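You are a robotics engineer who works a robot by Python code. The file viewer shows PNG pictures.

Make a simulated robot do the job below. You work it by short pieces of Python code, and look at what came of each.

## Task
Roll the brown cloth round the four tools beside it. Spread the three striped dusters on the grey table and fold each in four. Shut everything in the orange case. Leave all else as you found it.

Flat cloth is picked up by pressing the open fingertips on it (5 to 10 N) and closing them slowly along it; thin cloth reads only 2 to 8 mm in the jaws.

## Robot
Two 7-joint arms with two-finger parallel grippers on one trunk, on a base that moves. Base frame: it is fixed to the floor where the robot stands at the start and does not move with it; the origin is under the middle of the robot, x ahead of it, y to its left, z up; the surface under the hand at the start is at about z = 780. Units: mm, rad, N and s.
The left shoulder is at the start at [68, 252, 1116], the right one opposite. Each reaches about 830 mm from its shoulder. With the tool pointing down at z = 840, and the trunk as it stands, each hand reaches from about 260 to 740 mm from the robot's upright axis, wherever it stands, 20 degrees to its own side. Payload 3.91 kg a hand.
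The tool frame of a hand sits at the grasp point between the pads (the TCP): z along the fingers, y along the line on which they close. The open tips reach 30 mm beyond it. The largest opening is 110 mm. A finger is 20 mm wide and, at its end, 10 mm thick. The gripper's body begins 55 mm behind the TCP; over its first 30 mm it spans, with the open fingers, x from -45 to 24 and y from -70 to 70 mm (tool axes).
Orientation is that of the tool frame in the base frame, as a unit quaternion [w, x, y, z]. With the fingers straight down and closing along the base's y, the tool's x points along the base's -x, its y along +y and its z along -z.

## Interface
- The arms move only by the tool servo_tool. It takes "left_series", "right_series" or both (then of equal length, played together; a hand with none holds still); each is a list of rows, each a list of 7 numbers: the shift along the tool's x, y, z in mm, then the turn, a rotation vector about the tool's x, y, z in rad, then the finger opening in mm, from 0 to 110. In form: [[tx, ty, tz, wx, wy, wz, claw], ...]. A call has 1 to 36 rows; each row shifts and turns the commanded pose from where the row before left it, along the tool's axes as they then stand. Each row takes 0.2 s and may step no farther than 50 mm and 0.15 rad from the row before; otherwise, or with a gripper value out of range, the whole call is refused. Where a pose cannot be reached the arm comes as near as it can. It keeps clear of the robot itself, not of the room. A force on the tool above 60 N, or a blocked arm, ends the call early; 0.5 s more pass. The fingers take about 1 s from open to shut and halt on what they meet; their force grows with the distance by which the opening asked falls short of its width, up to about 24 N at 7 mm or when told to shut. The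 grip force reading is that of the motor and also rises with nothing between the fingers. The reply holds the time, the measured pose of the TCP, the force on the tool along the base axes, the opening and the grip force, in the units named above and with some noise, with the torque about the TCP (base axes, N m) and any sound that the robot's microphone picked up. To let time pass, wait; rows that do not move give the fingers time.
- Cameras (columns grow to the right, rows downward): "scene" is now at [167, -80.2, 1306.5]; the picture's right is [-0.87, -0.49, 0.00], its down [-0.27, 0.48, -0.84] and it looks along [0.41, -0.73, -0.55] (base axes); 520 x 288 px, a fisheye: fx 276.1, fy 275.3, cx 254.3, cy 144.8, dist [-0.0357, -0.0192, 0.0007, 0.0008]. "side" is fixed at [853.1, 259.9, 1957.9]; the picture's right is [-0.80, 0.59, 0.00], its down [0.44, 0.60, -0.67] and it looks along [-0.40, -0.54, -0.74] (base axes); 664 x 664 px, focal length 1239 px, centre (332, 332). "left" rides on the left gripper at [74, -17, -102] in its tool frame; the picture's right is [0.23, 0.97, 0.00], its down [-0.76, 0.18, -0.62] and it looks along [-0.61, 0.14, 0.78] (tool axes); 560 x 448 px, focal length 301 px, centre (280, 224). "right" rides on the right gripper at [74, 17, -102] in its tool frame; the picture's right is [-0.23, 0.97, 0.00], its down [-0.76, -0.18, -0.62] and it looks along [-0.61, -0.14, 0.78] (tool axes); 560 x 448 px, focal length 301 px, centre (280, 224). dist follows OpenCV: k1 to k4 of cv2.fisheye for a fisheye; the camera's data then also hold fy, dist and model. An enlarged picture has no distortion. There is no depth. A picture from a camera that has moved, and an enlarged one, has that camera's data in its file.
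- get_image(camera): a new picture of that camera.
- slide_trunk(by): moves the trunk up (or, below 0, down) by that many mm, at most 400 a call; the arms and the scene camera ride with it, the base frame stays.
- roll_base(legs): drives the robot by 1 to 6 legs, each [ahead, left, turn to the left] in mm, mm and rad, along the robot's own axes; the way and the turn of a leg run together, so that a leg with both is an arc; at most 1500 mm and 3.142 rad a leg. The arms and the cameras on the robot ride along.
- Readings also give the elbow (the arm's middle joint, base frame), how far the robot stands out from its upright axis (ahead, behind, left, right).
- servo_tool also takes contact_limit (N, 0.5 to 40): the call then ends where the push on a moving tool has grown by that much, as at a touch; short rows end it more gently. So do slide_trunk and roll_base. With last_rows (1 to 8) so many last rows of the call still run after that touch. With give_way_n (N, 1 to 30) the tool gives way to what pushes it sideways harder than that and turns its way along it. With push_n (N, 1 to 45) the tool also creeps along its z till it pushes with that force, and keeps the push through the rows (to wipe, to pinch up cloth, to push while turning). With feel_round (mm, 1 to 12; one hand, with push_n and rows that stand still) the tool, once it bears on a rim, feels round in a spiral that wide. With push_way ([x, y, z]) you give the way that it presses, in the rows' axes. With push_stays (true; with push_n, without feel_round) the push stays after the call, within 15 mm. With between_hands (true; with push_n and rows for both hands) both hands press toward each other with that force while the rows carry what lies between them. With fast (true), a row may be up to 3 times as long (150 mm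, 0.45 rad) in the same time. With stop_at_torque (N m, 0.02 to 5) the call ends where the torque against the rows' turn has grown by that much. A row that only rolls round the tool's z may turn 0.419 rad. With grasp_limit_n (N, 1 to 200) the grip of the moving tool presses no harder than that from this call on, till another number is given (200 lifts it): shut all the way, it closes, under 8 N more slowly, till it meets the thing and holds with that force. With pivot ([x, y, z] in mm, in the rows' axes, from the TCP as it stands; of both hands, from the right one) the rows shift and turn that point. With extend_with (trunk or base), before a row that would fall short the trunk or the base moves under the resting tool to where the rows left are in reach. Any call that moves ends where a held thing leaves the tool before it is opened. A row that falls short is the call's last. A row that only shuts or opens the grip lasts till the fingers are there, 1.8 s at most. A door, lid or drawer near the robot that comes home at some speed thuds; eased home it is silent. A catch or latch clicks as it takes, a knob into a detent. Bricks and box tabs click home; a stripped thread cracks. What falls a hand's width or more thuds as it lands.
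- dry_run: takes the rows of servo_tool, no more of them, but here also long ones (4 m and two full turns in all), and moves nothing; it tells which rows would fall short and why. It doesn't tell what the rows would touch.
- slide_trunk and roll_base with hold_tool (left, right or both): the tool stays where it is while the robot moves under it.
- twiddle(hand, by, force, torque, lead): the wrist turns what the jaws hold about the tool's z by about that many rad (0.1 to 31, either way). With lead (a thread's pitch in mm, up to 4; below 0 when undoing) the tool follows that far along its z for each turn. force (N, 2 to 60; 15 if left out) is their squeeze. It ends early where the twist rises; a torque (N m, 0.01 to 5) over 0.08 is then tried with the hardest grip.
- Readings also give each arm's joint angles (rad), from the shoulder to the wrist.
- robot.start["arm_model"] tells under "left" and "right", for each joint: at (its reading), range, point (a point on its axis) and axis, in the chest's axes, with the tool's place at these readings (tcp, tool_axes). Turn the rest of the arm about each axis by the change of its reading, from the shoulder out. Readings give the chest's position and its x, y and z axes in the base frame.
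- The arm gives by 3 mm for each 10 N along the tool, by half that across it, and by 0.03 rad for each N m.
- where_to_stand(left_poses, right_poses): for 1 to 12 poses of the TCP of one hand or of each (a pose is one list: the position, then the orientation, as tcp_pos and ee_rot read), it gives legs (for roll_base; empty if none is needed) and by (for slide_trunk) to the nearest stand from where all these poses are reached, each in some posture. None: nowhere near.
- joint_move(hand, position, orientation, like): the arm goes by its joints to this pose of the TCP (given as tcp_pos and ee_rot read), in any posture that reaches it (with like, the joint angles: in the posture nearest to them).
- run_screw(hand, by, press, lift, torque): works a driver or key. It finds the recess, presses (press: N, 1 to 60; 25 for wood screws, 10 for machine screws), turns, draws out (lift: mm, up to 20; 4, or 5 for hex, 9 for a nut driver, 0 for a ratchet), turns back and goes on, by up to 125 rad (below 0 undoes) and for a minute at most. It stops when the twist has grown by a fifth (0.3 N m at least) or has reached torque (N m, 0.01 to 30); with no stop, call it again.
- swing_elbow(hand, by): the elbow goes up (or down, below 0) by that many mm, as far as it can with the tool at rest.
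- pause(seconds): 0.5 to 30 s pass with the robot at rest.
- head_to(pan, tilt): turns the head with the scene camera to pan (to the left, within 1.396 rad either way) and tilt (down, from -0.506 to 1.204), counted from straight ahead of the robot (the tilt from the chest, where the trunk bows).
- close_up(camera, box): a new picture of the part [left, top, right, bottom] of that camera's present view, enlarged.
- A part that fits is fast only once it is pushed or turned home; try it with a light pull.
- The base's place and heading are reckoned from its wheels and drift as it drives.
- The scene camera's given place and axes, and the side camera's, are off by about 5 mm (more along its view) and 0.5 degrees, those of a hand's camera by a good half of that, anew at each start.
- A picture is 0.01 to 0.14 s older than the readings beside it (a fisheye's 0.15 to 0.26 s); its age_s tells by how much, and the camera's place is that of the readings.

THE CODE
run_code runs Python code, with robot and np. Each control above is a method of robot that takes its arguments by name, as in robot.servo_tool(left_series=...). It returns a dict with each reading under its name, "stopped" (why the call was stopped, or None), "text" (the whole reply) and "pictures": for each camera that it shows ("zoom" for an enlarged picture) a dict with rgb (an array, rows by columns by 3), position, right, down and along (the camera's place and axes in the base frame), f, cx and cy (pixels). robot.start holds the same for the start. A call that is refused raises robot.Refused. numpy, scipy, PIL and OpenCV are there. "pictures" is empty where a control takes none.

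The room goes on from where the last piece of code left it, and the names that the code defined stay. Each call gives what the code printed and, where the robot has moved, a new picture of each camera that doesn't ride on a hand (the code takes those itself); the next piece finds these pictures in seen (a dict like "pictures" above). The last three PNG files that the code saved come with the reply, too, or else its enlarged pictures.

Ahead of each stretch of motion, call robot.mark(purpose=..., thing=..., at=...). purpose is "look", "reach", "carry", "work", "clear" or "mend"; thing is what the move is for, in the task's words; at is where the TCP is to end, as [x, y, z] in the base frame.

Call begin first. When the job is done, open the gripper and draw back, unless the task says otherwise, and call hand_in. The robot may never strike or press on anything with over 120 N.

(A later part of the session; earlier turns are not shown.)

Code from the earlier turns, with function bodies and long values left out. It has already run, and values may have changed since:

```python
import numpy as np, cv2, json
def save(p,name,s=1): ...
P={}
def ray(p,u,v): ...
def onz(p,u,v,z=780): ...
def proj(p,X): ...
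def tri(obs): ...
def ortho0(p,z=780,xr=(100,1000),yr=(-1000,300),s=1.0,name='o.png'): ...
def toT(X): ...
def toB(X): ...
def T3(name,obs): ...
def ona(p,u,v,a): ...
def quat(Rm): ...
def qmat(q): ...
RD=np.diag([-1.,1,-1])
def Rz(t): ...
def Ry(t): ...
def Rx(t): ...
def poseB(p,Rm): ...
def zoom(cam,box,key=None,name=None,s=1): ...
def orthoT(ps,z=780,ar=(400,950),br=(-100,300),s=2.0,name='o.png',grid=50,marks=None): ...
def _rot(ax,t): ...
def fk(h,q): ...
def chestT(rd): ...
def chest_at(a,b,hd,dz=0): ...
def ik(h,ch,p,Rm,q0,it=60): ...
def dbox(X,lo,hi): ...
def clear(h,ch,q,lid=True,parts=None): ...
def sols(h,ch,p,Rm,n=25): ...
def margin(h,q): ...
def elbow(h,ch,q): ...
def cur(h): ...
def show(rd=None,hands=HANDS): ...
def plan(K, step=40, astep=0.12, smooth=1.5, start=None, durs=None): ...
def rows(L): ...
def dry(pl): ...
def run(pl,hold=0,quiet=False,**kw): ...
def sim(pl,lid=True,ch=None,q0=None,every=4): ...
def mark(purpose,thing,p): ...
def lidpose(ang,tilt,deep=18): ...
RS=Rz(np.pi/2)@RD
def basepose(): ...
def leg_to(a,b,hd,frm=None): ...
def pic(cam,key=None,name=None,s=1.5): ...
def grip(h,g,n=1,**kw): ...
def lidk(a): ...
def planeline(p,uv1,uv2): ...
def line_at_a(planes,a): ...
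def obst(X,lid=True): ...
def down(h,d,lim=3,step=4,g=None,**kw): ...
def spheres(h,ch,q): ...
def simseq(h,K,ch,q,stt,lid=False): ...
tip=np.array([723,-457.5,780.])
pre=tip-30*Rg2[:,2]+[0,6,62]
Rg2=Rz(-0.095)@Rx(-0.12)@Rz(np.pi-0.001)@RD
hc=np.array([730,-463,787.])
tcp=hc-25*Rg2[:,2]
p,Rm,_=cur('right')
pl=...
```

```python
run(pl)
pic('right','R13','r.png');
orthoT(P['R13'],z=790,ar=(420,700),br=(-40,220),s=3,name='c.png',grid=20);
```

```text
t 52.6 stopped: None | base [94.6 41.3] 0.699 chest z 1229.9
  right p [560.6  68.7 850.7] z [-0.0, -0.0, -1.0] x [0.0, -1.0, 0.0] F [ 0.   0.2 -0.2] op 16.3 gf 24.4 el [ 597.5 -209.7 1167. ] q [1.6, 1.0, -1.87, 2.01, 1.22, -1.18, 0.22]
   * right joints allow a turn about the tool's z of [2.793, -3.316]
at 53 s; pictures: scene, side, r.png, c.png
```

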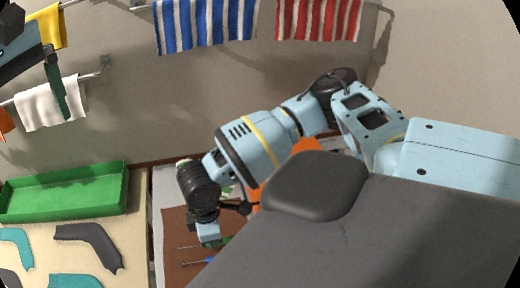

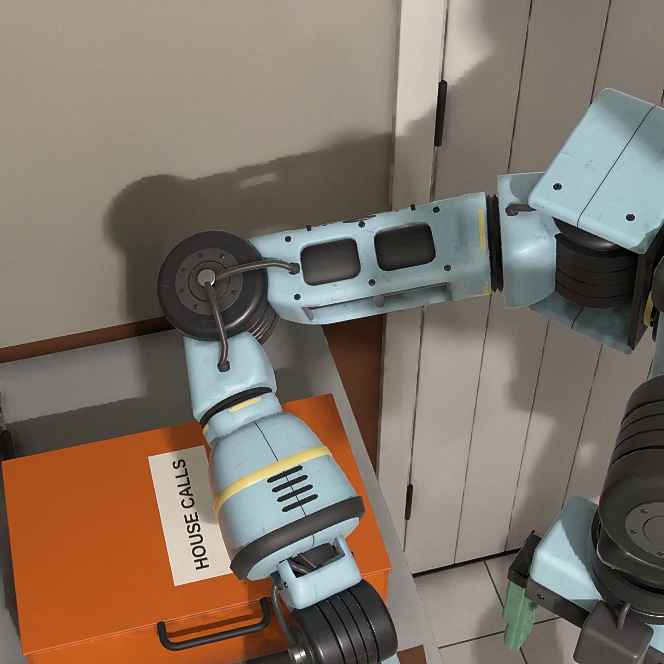

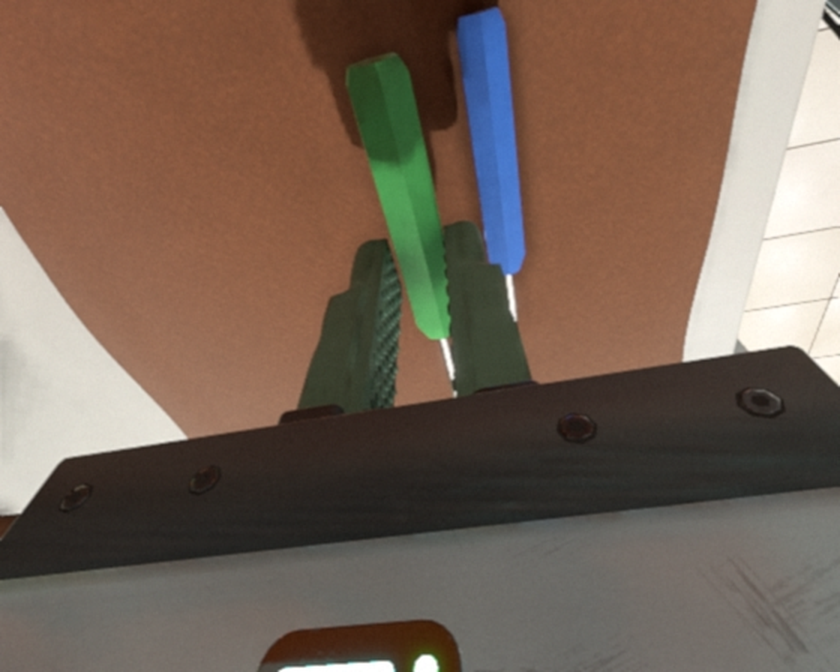

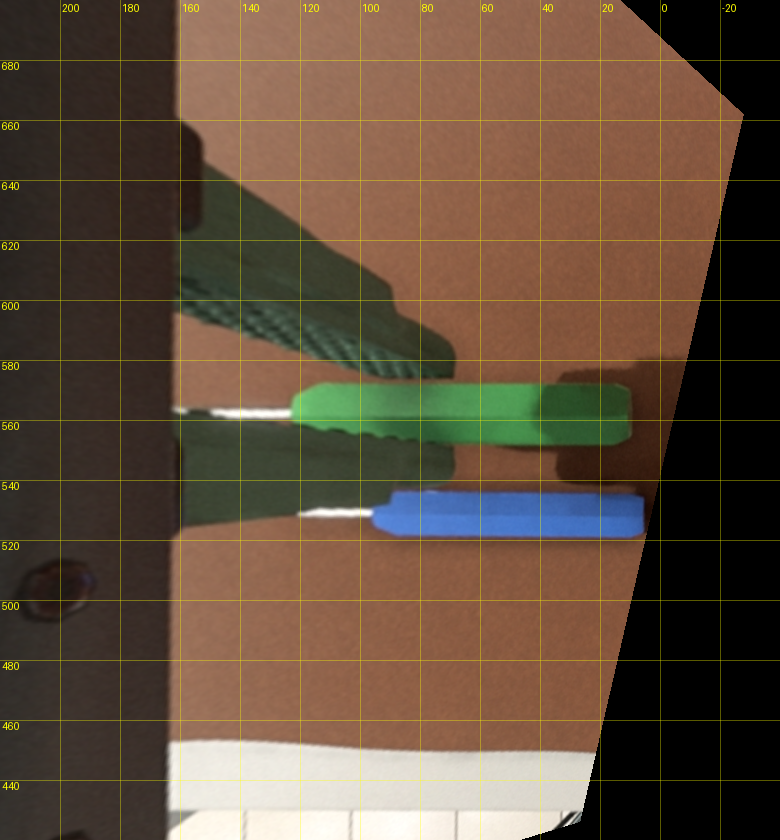

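```python
run(plan({'right':[([558.5,68,826],RS)]},step=20,smooth=1),quiet=True)
down('right',14,lim=1.5,step=3)
mark('clear','green screwdriver',[560,68,880])
grip('right',22)
run(plan({'right':[([560,70,885],RS,24)]},step=30,smooth=1),quiet=True)
pic('right','R14','r.png');
orthoT(P['R14'],z=790,ar=(420,700),br=(-40,220),s=3,name='c.png',grid=20);
Rk=Ry(-.15)@RS
pl=plan({'right':[([565,62,955],RS,26),([640,-30,962],RS,32),([790,-350,960],Rk,32),([815,-385,890],Rk,32)]},step=[40,48,48,35],astep=0.145)
sim(pl,lid=False,every=0)
mark('reach','black screwdriver',[828,-388,812])
if dry(pl): run(pl)
pic('right','R15');
orthoT(P['R15'],z=787,ar=(740,940),br=(-540,-240),s=3,name='d.png',grid=20);
```

```text
t 54.9 stopped: stopped in row 4 (right hand): the force on the tool changed by as much as was asked; the commanded pose now lies on the row's line, as far along as the tool got | base [94.6 41.4] 0.699 chest z 1230.4
  right p [559.1  68.8 820.2] z [-0.0, 0.0, -1.0] x [0.0, -1.0, -0.0] F [-0.  -0.2  0.8] op 16.3 gf 24.5 el [ 596.9 -202.3 1155.7] q [1.55, 0.96, -1.91, 1.95, 1.17, -1.11, 0.24]
   * right joints allow a turn about the tool's z of [2.793, -3.316]
   * stopped in row 4 (right hand) the force on the tool changed by as much as was asked; the commanded pose now lies on the row's line, as far along as the tool got
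t 55.4 stopped: None | base [94.6 41.3] 0.699 chest z 1230.5
  right p [559.1  67.5 820.1] z [-0.0, 0.0, -1.0] x [0.0, -1.0, -0.0] F [0.  0.  0.2] op 22.3 gf 0.0 el [ 596.9 -202.3 1155.7] q [1.55, 0.97, -1.91, 1.96, 1.17, -1.11, 0.24]
   * left_mean force [-0.11, -0.13, 0.16]
   * right_mean force [0.08, -0.08, 0.38]
   * right joints allow a turn about the tool's z of [2.793, -3.316]
  right worst (34, 'wallR', 'cam', 16) arm (44, 'wallR', 'elbow', 12) ok True
dry 16 rows: every row is in reach
t 60.2 stopped: None | base [94.6 41.4] 0.699 chest z 1230.8
  right p [ 815.1 -386.4  889.3] z [0.15, 0.01, -0.99] x [-0.0, -1.0, -0.01] F [ 0.2 -0.2  0.1] op 32.4 gf 0.0 el [ 507.9 -373.9 1209.9] q [1.72, 1.58, -2.02, 1.02, 1.9, -0.94, -1.51]
   * right joints allow a turn about the tool's z of [4.363, -1.396]
at 60 s; pictures: scene, side, r.png, c.png, d.png
```

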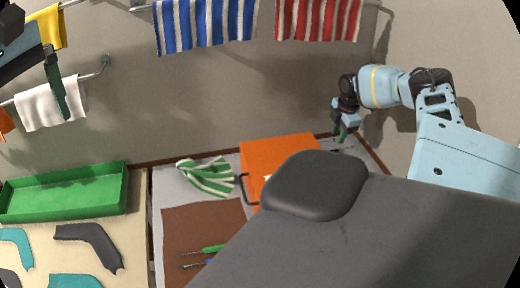

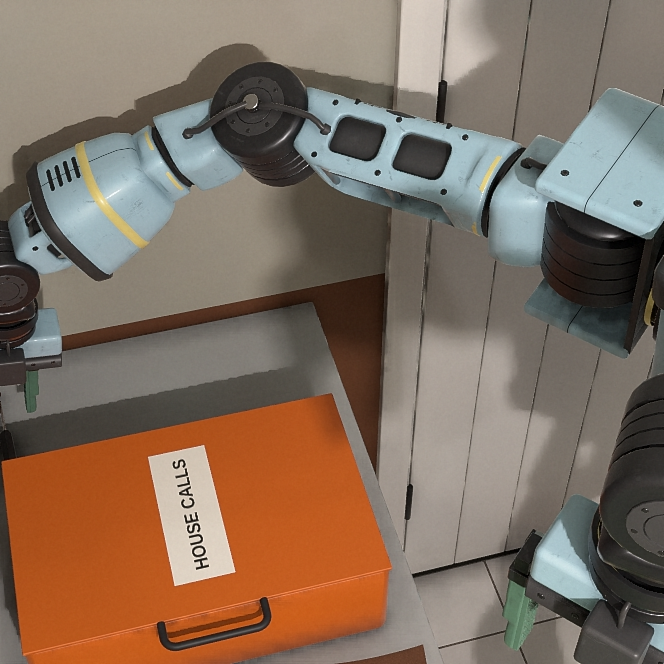

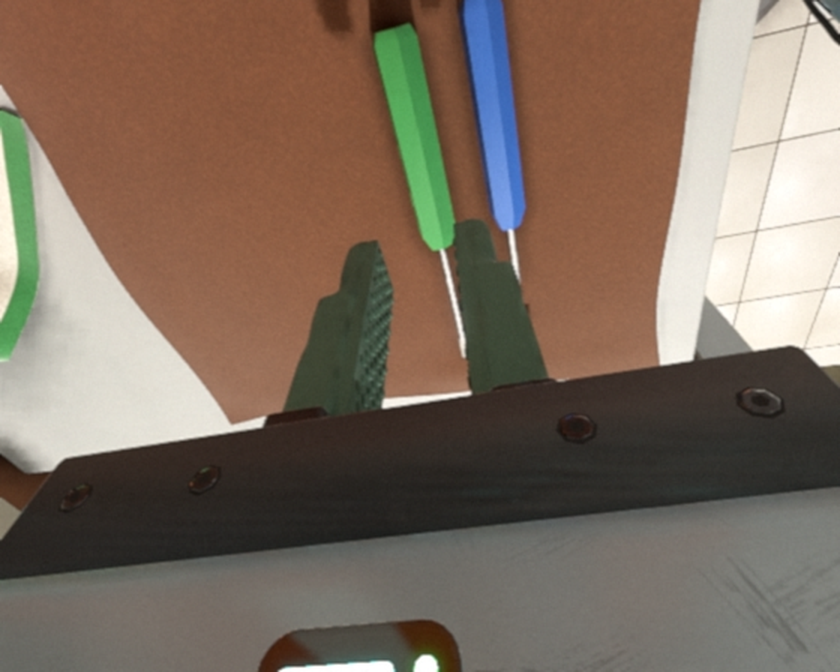

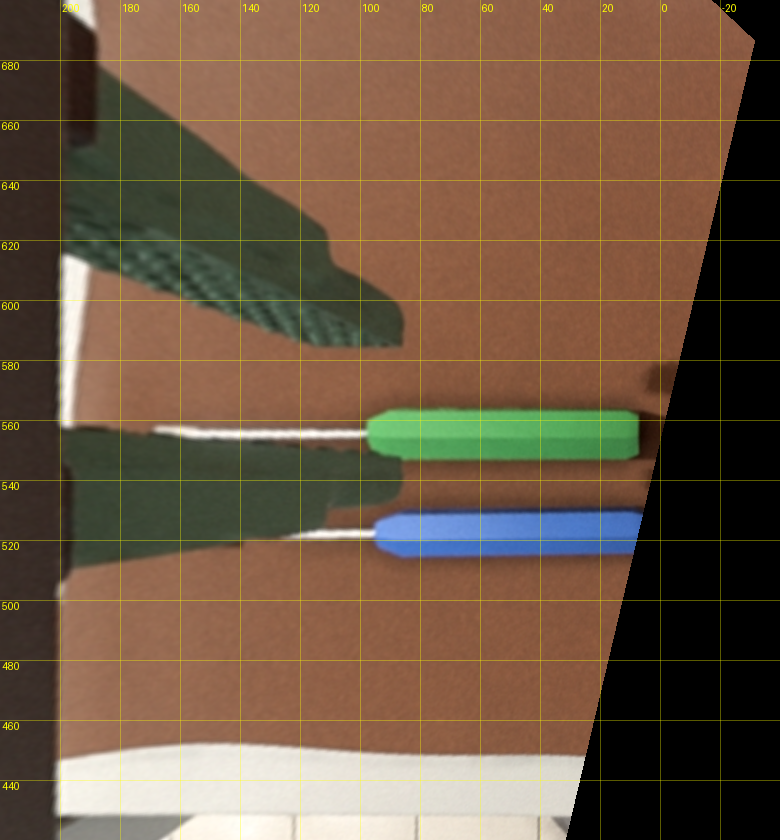

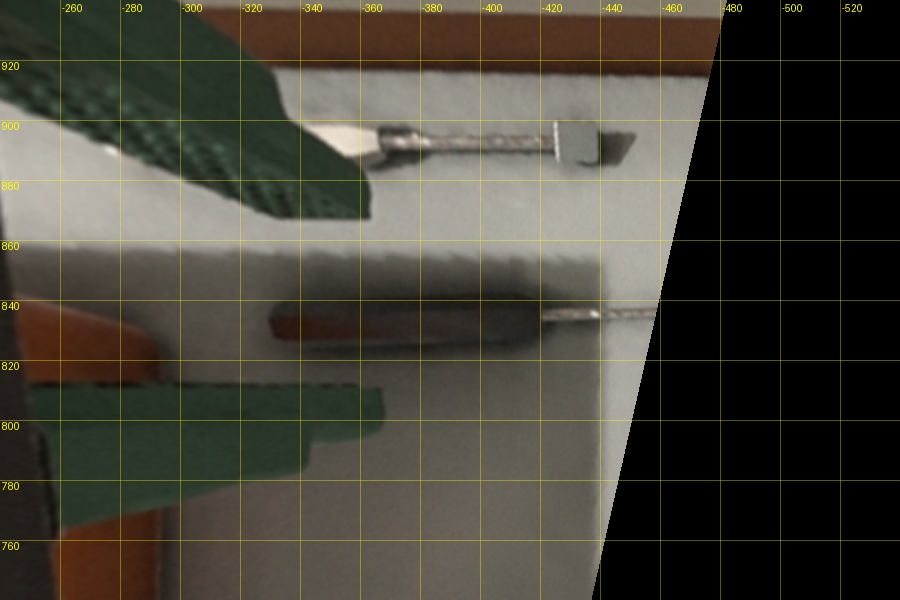

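```python
Rk=Rz(0.02)@Ry(-.10)@RS
hc=np.array([835,-390,787.]);tcp=hc-25*Rk[:,2]
pl=plan({'right':[(tcp+[-2,0,30],Rk,30),(tcp+[0,0,8],Rk,28)]},step=[28,15],smooth=1)
sim(pl,lid=False,every=0)
if dry(pl): run(pl,quiet=True)
down('right',15,lim=2.5,step=3)
pic('right','R16','r.png');
orthoT(P['R16'],z=787,ar=(780,940),br=(-500,-280),s=4,name='d.png',grid=20);
```

```text
right worst (26, 'wallB', 'body', 5) arm (49, 'wallB', 'wrist', 5) ok True
dry 5 rows: every row is in reach
t 63.1 stopped: stopped in row 5 (right hand): the force on the tool changed by as much as was asked; the commanded pose now lies on the row's line, as far along as the tool got | base [94.6 41.3] 0.699 chest z 1230.8
  right p [ 832.2 -389.4  811.2] z [0.1, 0.0, -0.99] x [0.02, -1.0, 0.0] F [ 0.  -0.1 -0.1] op 28.8 gf 0.1 el [ 555.8 -300.3 1145.8] q [1.29, 1.24, -2.0, 0.5, 2.44, -0.91, -1.87]
   * right joints allow a turn about the tool's z of [4.887, -1.047]
   * stopped in row 5 (right hand) the force on the tool changed by as much as was asked; the commanded pose now lies on the row's line, as far along as the tool got
at 63 s; pictures: scene, side, r.png, d.png
```

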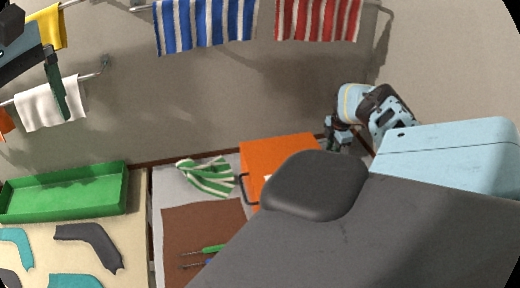

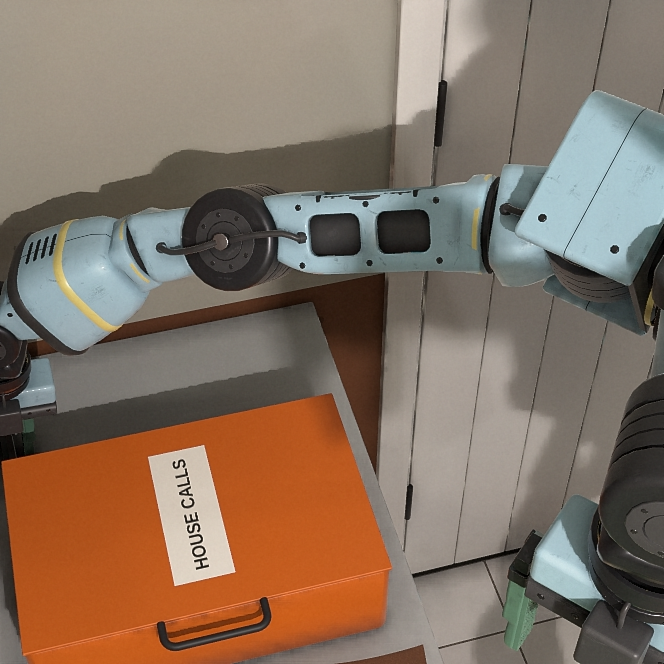

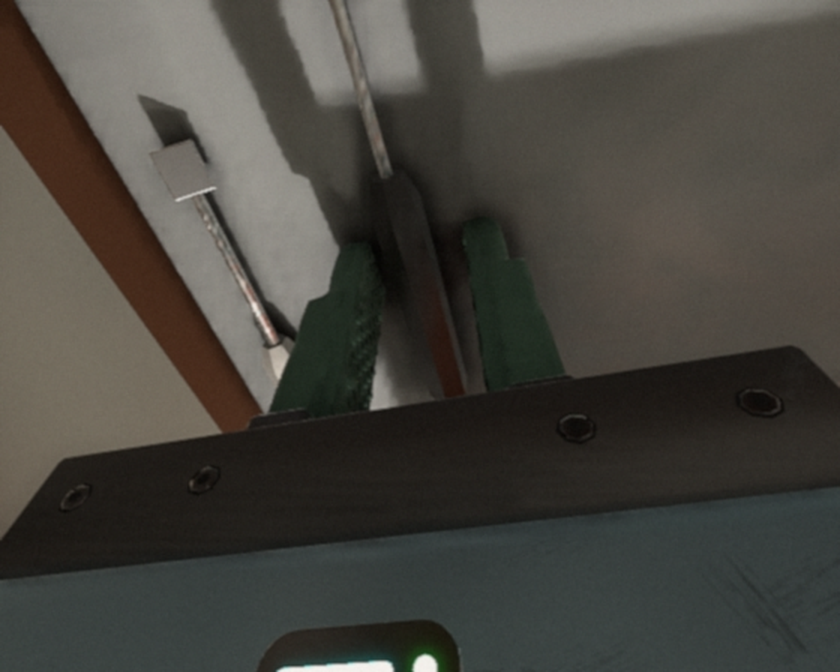

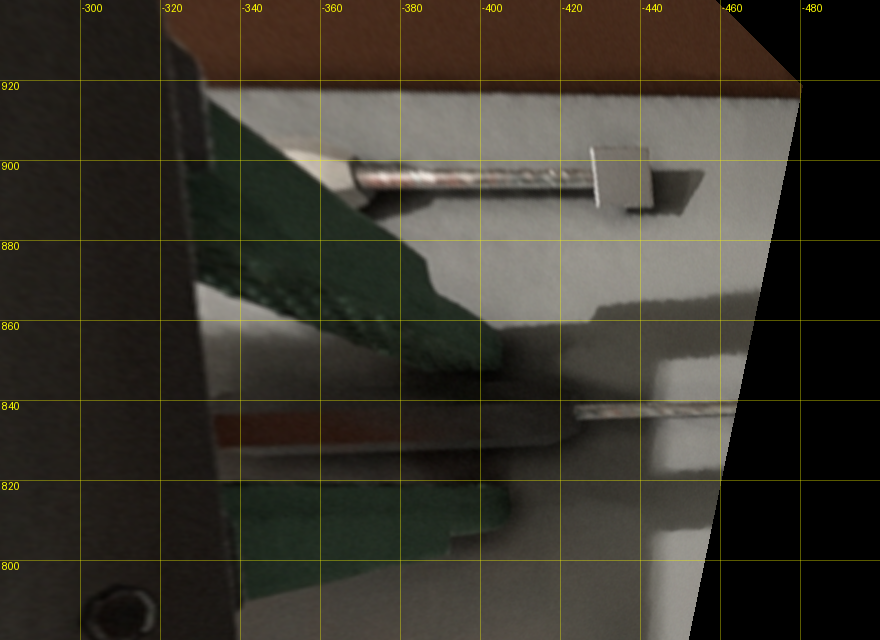

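```python
grip('right',0)
p,Rm,_=cur('right')
pl=plan({'right':[(p+[-6,0,50],Rm),([800,-370,958],Rm),([640,-20,962],RS),([550,115,930],RS),([542,120,855],RS)]},step=[30,42,48,45,35],astep=0.14)
sim(pl,lid=False,every=0)
mark('carry','black screwdriver',[542,120,826])
if dry(pl): run(pl)
pic('right','R17','r.png');
orthoT(P['R17'],z=790,ar=(420,700),br=(-40,220),s=3,name='c.png',grid=20);
```

```text
t 63.6 stopped: None | base [94.6 41.3] 0.699 chest z 1230.8
  right p [ 832.2 -389.3  811.1] z [0.1, 0.0, -0.99] x [0.02, -1.0, 0.0] F [ 0.  -0.1  0.1] op 15.0 gf 23.9 el [ 555.8 -300.3 1145.8] q [1.29, 1.25, -2.0, 0.5, 2.44, -0.91, -1.87]
   * left_mean force [-0.13, -0.19, 0.14]
   * right_mean force [0.0, -0.13, 0.19]
   * right joints allow a turn about the tool's z of [4.887, -1.047]
  right worst (27, 'wallB', 'body', 0) arm (49, 'wallR', 'elbow', 7) ok True
dry 20 rows: every row is in reach
t 68.0 stopped: None | base [94.6 41.4] 0.699 chest z 1230.9
  right p [541.8 119.5 854.4] z [-0.01, -0.0, -1.0] x [0.0, -1.0, 0.0] F [-0.   0.1 -0.2] op 14.7 gf 24.3 el [ 603.8 -159.  1160.9] q [1.6, 0.84, -1.85, 1.95, 1.24, -1.22, 0.31]
   * right joints allow a turn about the tool's z of [2.793, -3.316]
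at 68 s; pictures: scene, side, r.png, c.png
```

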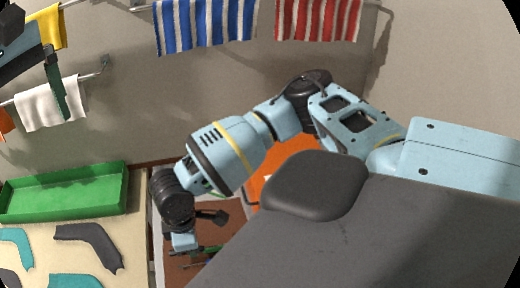

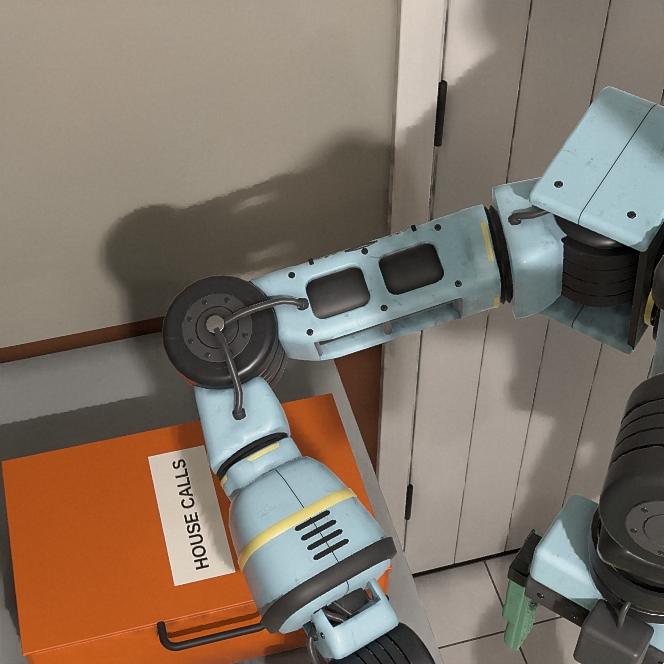

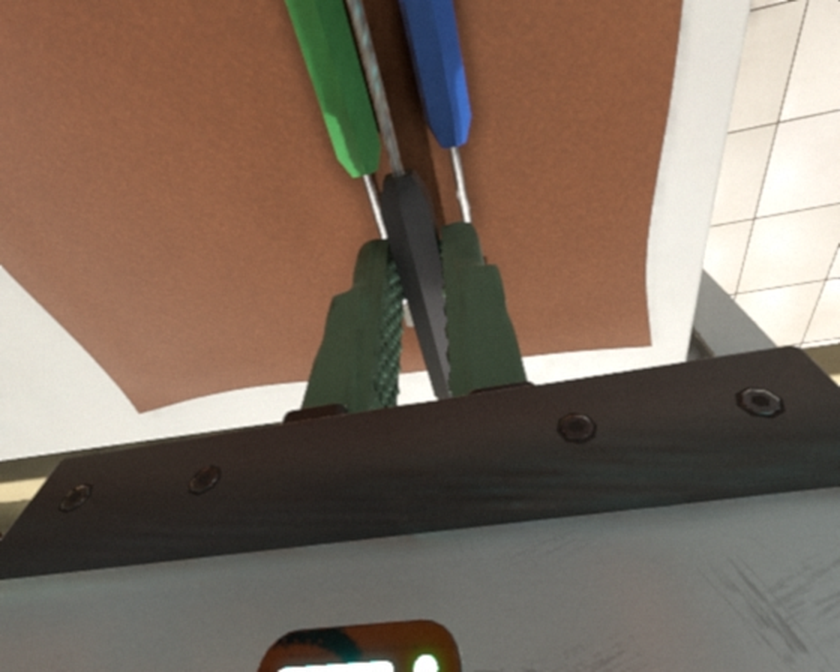

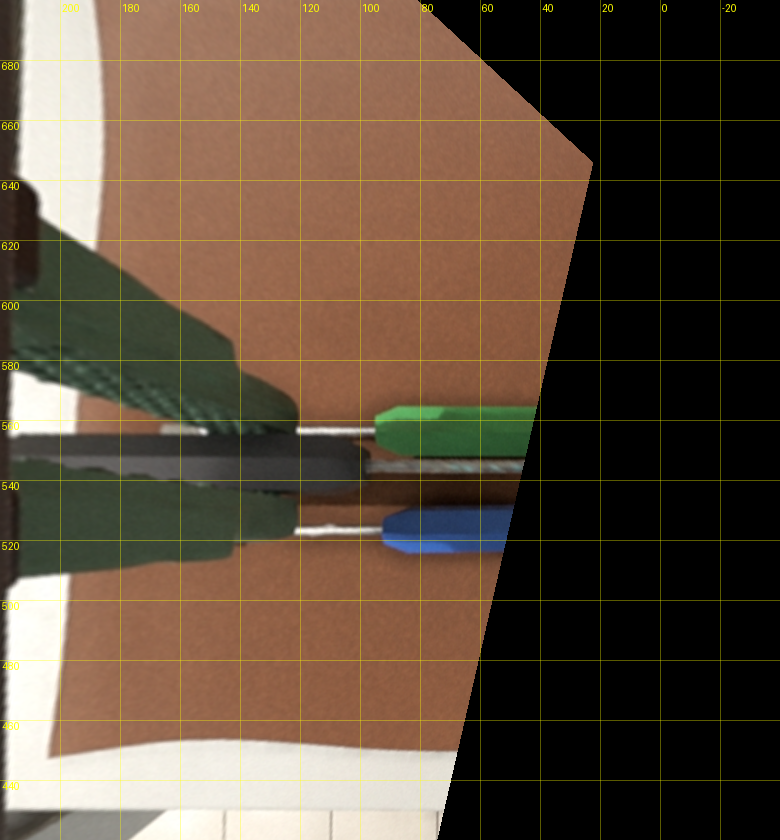

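```python
run(plan({'right':[([541.5,114,831],RS)]},step=18,smooth=1),quiet=True)
down('right',8,lim=1.2,step=2.5)
mark('clear','black screwdriver',[542,114,885])
grip('right',22)
run(plan({'right':[([544,112,890],RS,24)]},step=30,smooth=1),quiet=True)
pic('right','R18','r.png');
orthoT(P['R18'],z=790,ar=(420,700),br=(-40,220),s=3,name='c.png',grid=20);
Rw=Ry(-.42)@RS
pl=plan({'right':[([555,100,955],RS,26),([640,-20,962],RS,30),([815,-335,965],Rw,30),([852,-358,890],Rw,30)]},step=[40,48,48,30],astep=0.145)
sim(pl,lid=False,every=0)
mark('reach','white-handled tool',[884,-350,812])
if dry(pl): run(pl)
pic('right','R19');
orthoT(P['R19'],z=787,ar=(800,950),br=(-480,-240),s=4,name='d.png',grid=20);
```

```text
t 70.0 stopped: None | base [94.6 41.3] 0.699 chest z 1231.8
  right p [542.2 113.8 823.2] z [0.0, -0.01, -1.0] x [0.0, -1.0, 0.01] F [-0.   0.1  0. ] op 14.7 gf 24.4 el [ 601.4 -155.7 1149. ] q [1.56, 0.83, -1.89, 1.9, 1.19, -1.15, 0.32]
   * right joints allow a turn about the tool's z of [2.793, -3.491]
t 70.6 stopped: None | base [94.6 41.3] 0.699 chest z 1231.8
  right p [542.3 113.9 823.3] z [0.0, -0.0, -1.0] x [0.0, -1.0, 0.0] F [-0.   0.1  0.2] op 21.9 gf 0.0 el [ 601.4 -155.7 1149. ] q [1.56, 0.83, -1.89, 1.9, 1.19, -1.15, 0.32]
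   * left_mean force [-0.32, -0.08, -0.04]
   * right_mean force [0.05, 0.08, 0.11]
   * right joints allow a turn about the tool's z of [2.793, -3.491]
  right worst (31, 'wallB', 'body', 17) arm (37, 'wallR', 'elbow', 13) ok True
dry 17 rows: every row is in reach
t 75.6 stopped: None | base [94.6 41.3] 0.699 chest z 1232.0
  right p [ 851.8 -357.6  891. ] z [0.41, -0.0, -0.91] x [-0.0, -1.0, 0.0] F [-0.2  0.2  0.1] op 30.8 gf 0.1 el [ 503.5 -379.  1211.1] q [1.71, 1.6, -2.02, 1.16, 1.7, -0.63, -1.29]
   * right joints allow a turn about the tool's z of [4.189, -1.571]
at 76 s; pictures: scene, side, r.png, c.png, d.png
```

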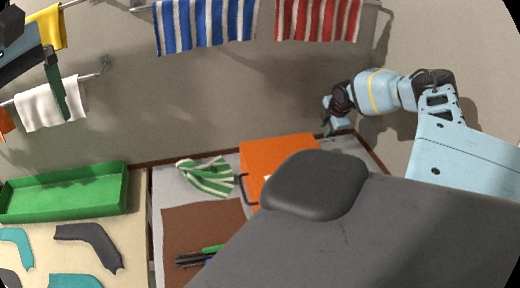

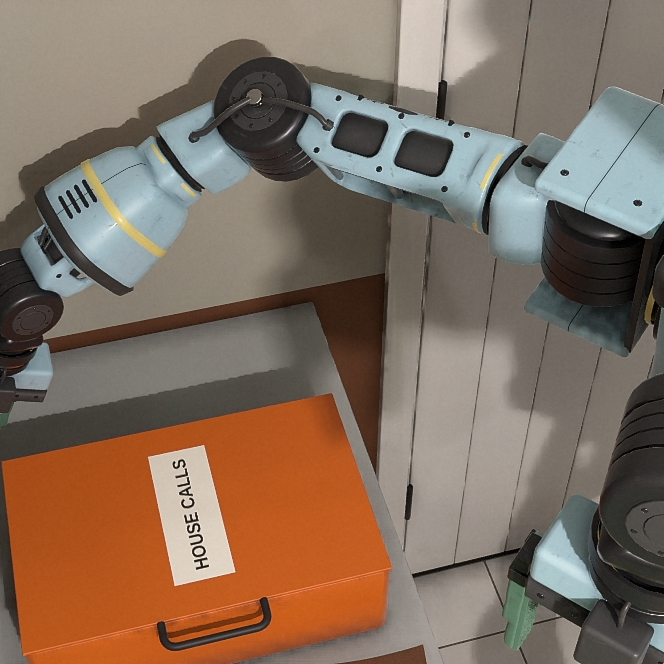

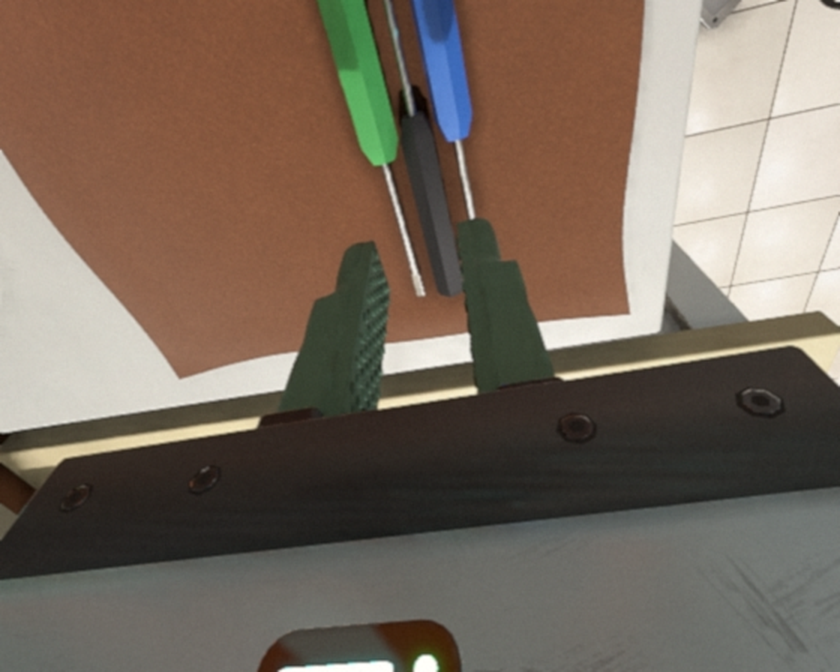

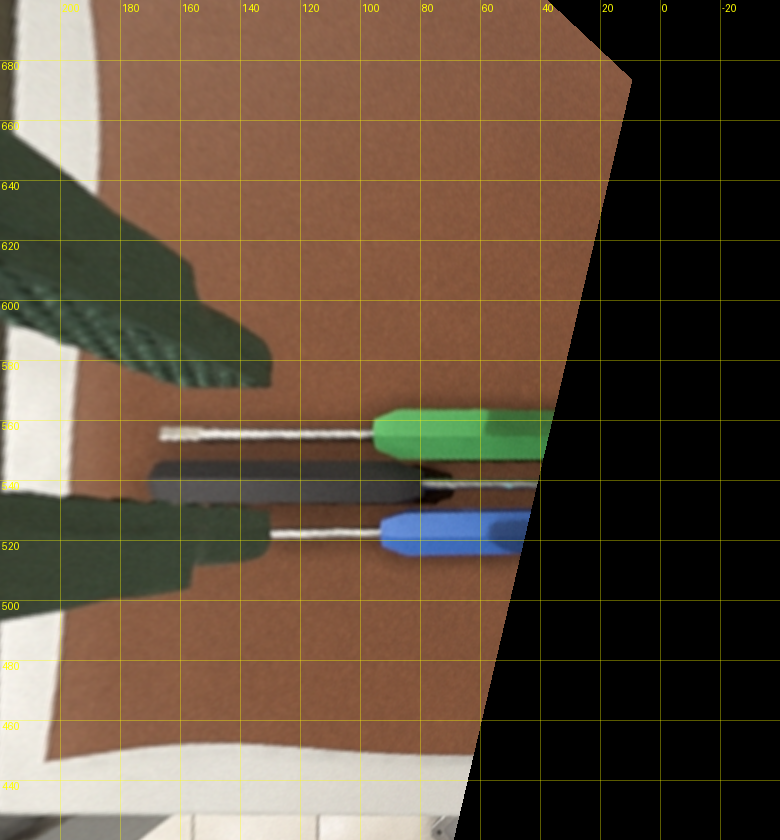

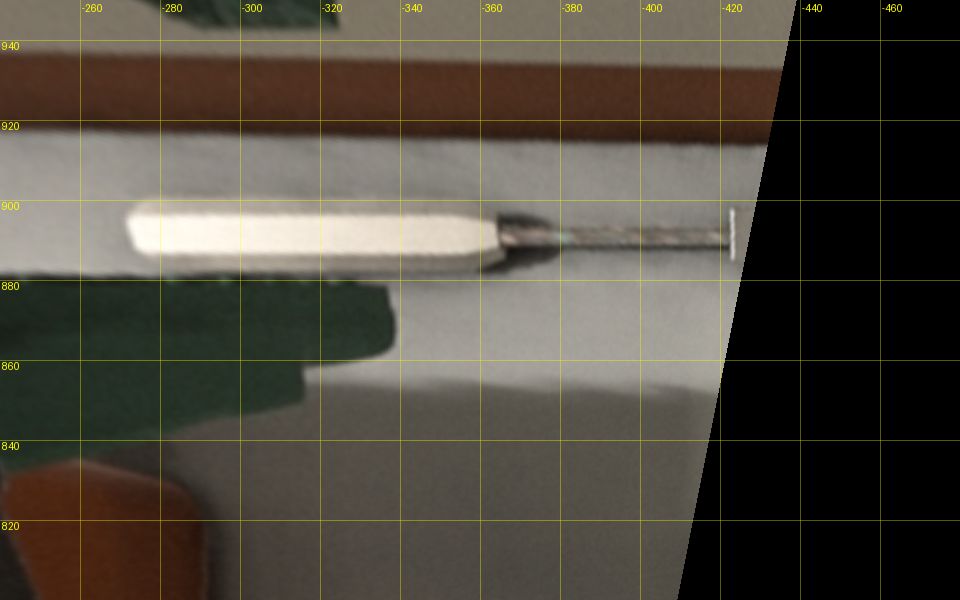

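```python
R19=P['R19'];p,Rm,_=cur('right')
for u,v in [(62,459),(795,347)]:
    d=Rm.T@toT(ray(R19,u/1.5,v/1.5));o=Rm.T@(toT(R19['position'])-p);print(o+d*(-55-o[2])/d[2])
Rw=Rz(-0.01)@Ry(-.39)@RS
hc=np.array([890.3,-344,788.5]);tcp=hc-29*Rw[:,2]
pl=plan({'right':[(tcp+[-10,-6,38],Rw,28),(tcp+[-4,0,13],Rw,27)]},step=[25,12],smooth=1)
sim(pl,lid=False,every=0)
if dry(pl): run(pl)
pic('right','R20','r.png');
orthoT(P['R20'],z=788.5,ar=(830,940),br=(-460,-260),s=5,name='d.png',grid=20);print(tcp)
```

```text
[ 26.6 -55.6 -55. ]
[ 25.1  58.  -55. ]
  right worst (4, 'case', 'body', 5) arm (60, 'wallB', 'wrist', 5) ok True
dry 5 rows: every row is in reach
t 77.0 stopped: None | base [94.6 41.4] 0.699 chest z 1231.5
  right p [ 875.  -344.1  827.4] z [0.38, -0.0, -0.92] x [-0.01, -1.0, -0.0] F [-0.1  0.1  0.1] op 27.8 gf 0.1 el [ 550.3 -319.5 1180.1] q [1.52, 1.34, -2.13, 0.84, 2.18, -0.51, -1.55]
   * right joints allow a turn about the tool's z of [4.712, -1.396]
[ 879.3 -343.9  815.3]
at 77 s; pictures: scene, side, r.png, d.png
```

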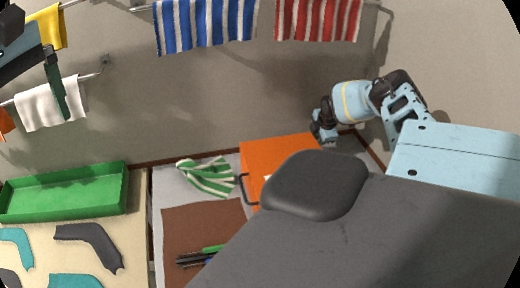

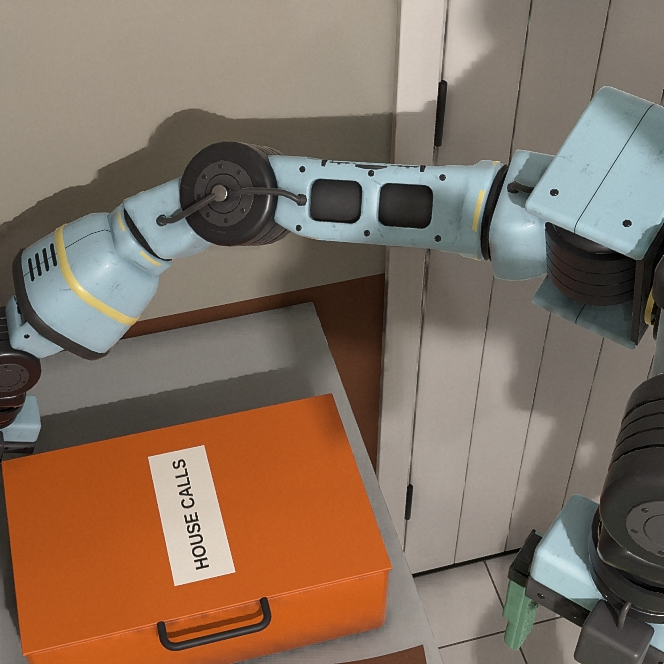

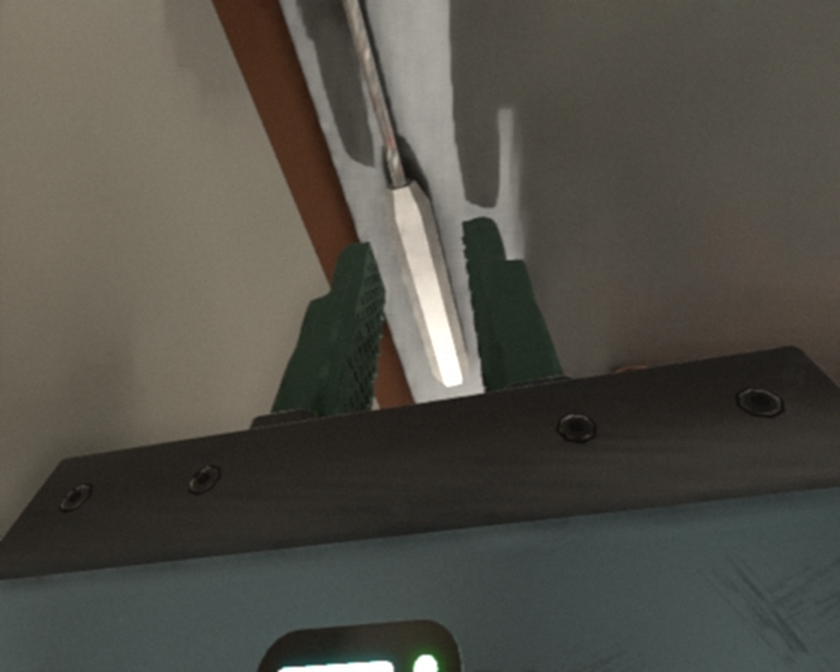

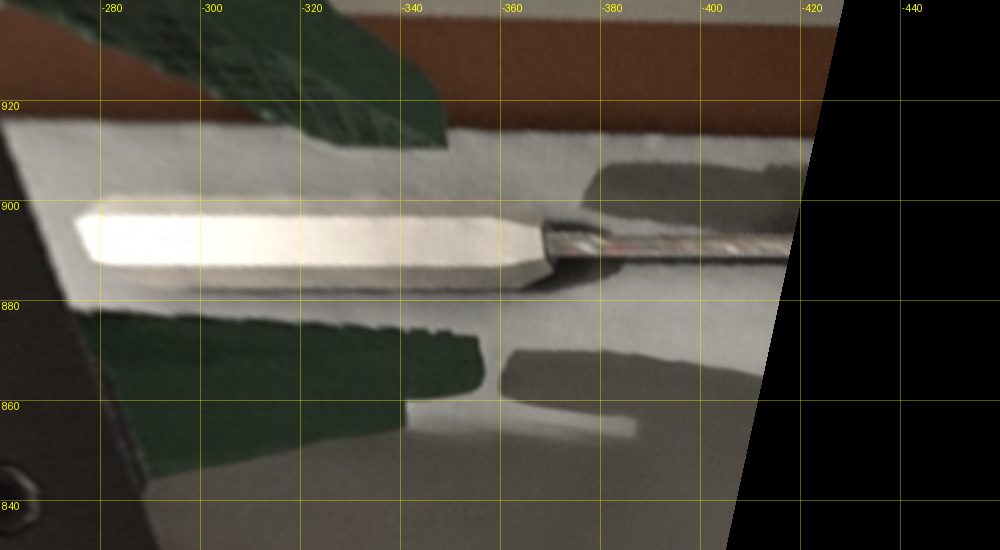

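```python
pl=plan({'right':[([879.5,-344,817],Rw,26),([880,-344,810],Rw,26)]},step=3,smooth=0)
run(pl,contact_limit=2.5)
pic('right','R21','r.png');
```

```text
t 78.8 stopped: stopped in row 7 (right hand): the force on the tool changed by as much as was asked; the commanded pose now lies on the row's line, as far along as the tool got | base [94.6 41.3] 0.699 chest z 1231.5
  right p [ 878.5 -344.6  815.7] z [0.38, -0.0, -0.92] x [-0.01, -1.0, -0.0] F [0.  0.2 0.2] op 27.8 gf 0.1 el [ 554.9 -309.1 1167.1] q [1.43, 1.3, -2.09, 0.77, 2.27, -0.51, -1.62]
   * right joints allow a turn about the tool's z of [4.712, -1.396]
   * stopped in row 7 (right hand) the force on the tool changed by as much as was asked; the commanded pose now lies on the row's line, as far along as the tool got
at 79 s; pictures: scene, side, r.png
```

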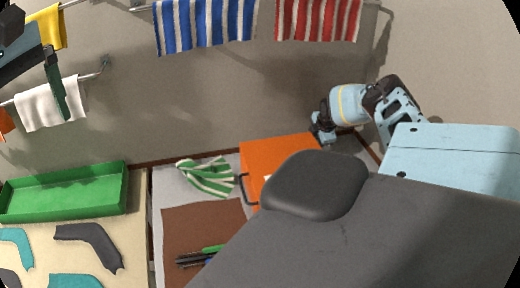

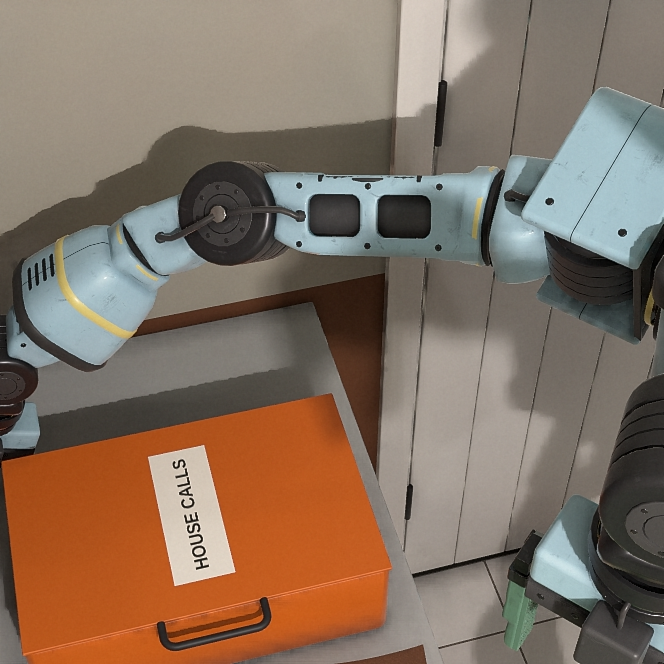

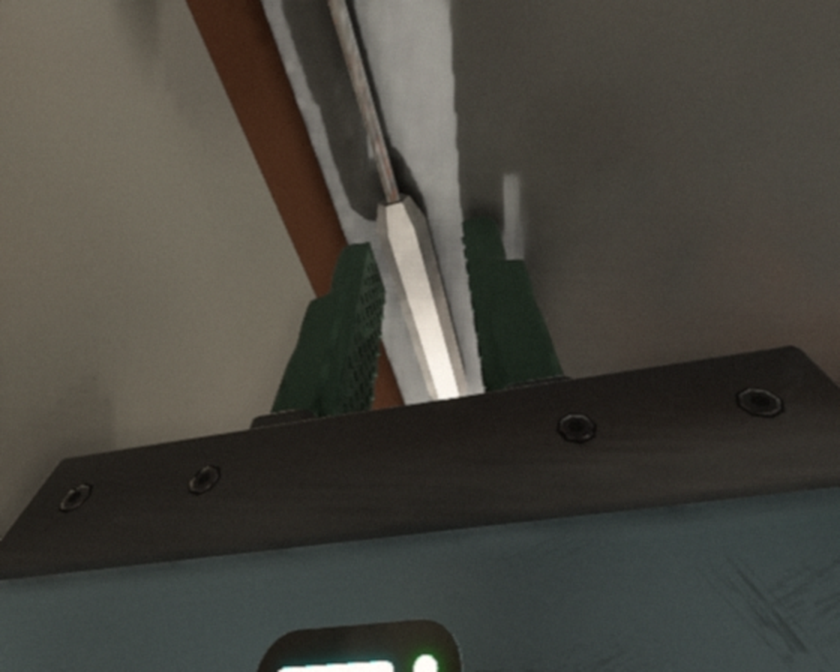

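```python
p,Rm,_=cur('right')
pl=plan({'right':[(p+[1.2,0,-1.2],Rw,21),(p+[1.8,0,-2.4],Rw,0)]},step=3,smooth=0,durs=[2,2])
run(pl,hold=2)
pic('right','R22','r.png');
p,Rm,_=cur('right')
mark('carry','white-handled tool',[568,110,826])
pl=plan({'right':[(p+[-8,-8,22],Rw)]},step=12,smooth=1)
run(pl)
pic('right','R23','r2.png');
```

```text
t 80.4 stopped: None | base [94.6 41.3] 0.699 chest z 1231.5
  right p [ 880.9 -344.   814.9] z [0.38, -0.0, -0.93] x [-0.01, -1.0, -0.0] F [-0.   0.1  4.9] op 14.7 gf 21.3 el [ 556.7 -305.2 1162.8] q [1.4, 1.28, -2.06, 0.73, 2.31, -0.53, -1.66]
   * left_mean force [-0.26, 0.1, -0.5]
   * right_mean force [0.02, 0.15, 4.44]
   * right joints allow a turn about the tool's z of [4.712, -1.396]
t 81.5 stopped: None | base [94.6 41.3] 0.699 chest z 1231.5
  right p [ 873.1 -352.3  835.3] z [0.38, -0.01, -0.92] x [-0.01, -1.0, 0.0] F [-0.1  0.3 -0.1] op 14.7 gf 21.7 el [ 546.  -327.5 1183.2] q [1.52, 1.37, -2.1, 0.86, 2.14, -0.53, -1.55]
   * right joints allow a turn about the tool's z of [4.712, -1.396]
at 82 s; pictures: scene, side, r.png, r2.png
```

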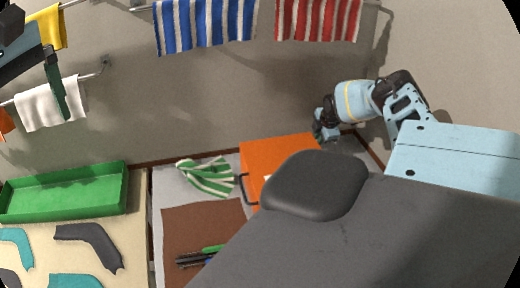

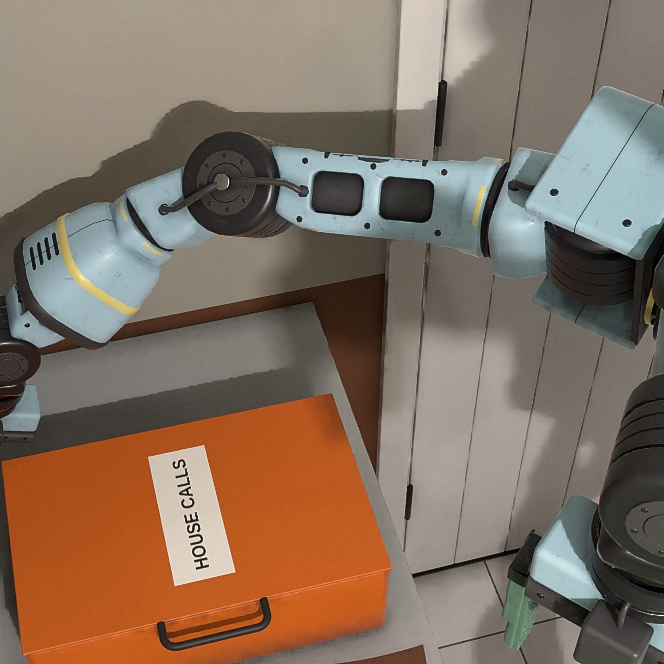

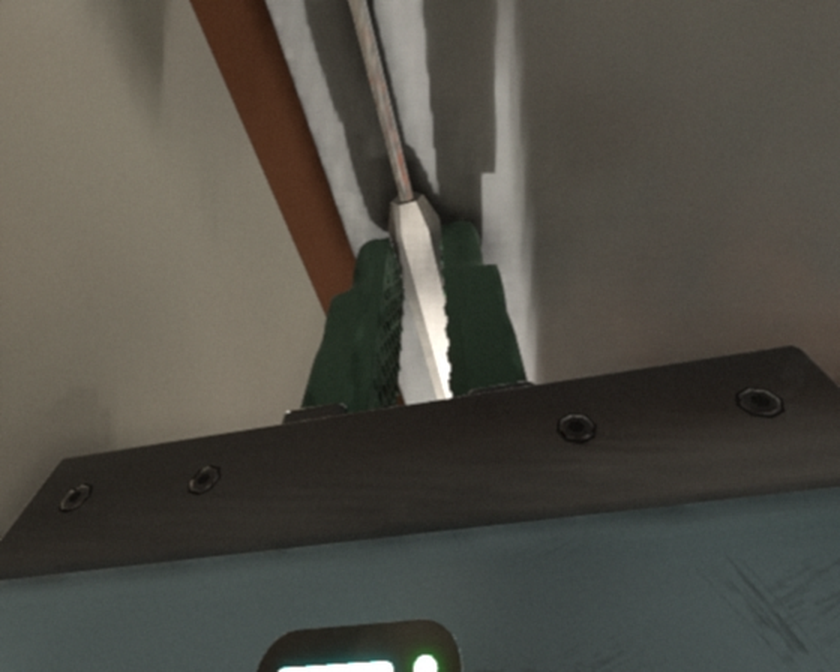

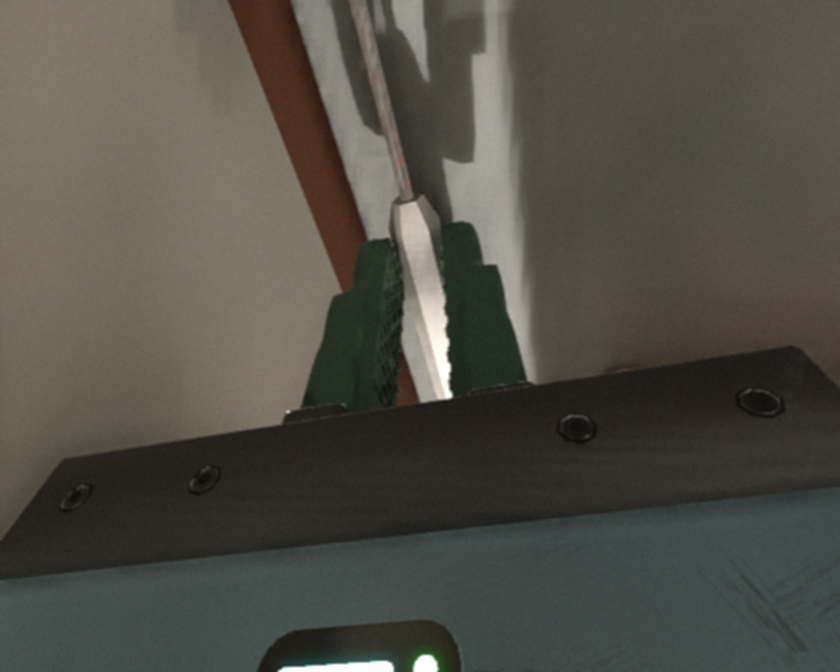

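```python
pl=plan({'right':[([860,-378,880],Rw),([835,-372,960],Rw),([650,-20,962],Ry(-0.1)@RS),([578,102,930],RS),([572,105,850],RS)]},step=[25,35,45,45,35],astep=0.14)
sim(pl,lid=False,every=0)
if dry(pl): run(pl)
pic('right','R24','r.png');
orthoT(P['R24'],z=790,ar=(420,700),br=(-40,220),s=3,name='c.png',grid=20);
```

```text
right worst (7, 'wallB', 'body', 0) arm (41, 'wallR', 'elbow', 7) ok True
dry 21 rows: every row is in reach
t 86.1 stopped: None | base [94.6 41.4] 0.699 chest z 1231.6
  right p [570.9 104.4 849.1] z [-0.0, 0.0, -1.0] x [0.0, -1.0, -0.0] F [-0.   0.1 -0.1] op 14.7 gf 21.6 el [ 602.1 -176.6 1163.9] q [1.6, 0.9, -1.86, 1.9, 1.26, -1.18, 0.21]
   * right joints allow a turn about the tool's z of [2.793, -3.316]
at 86 s; pictures: scene, side, r.png, c.png
```

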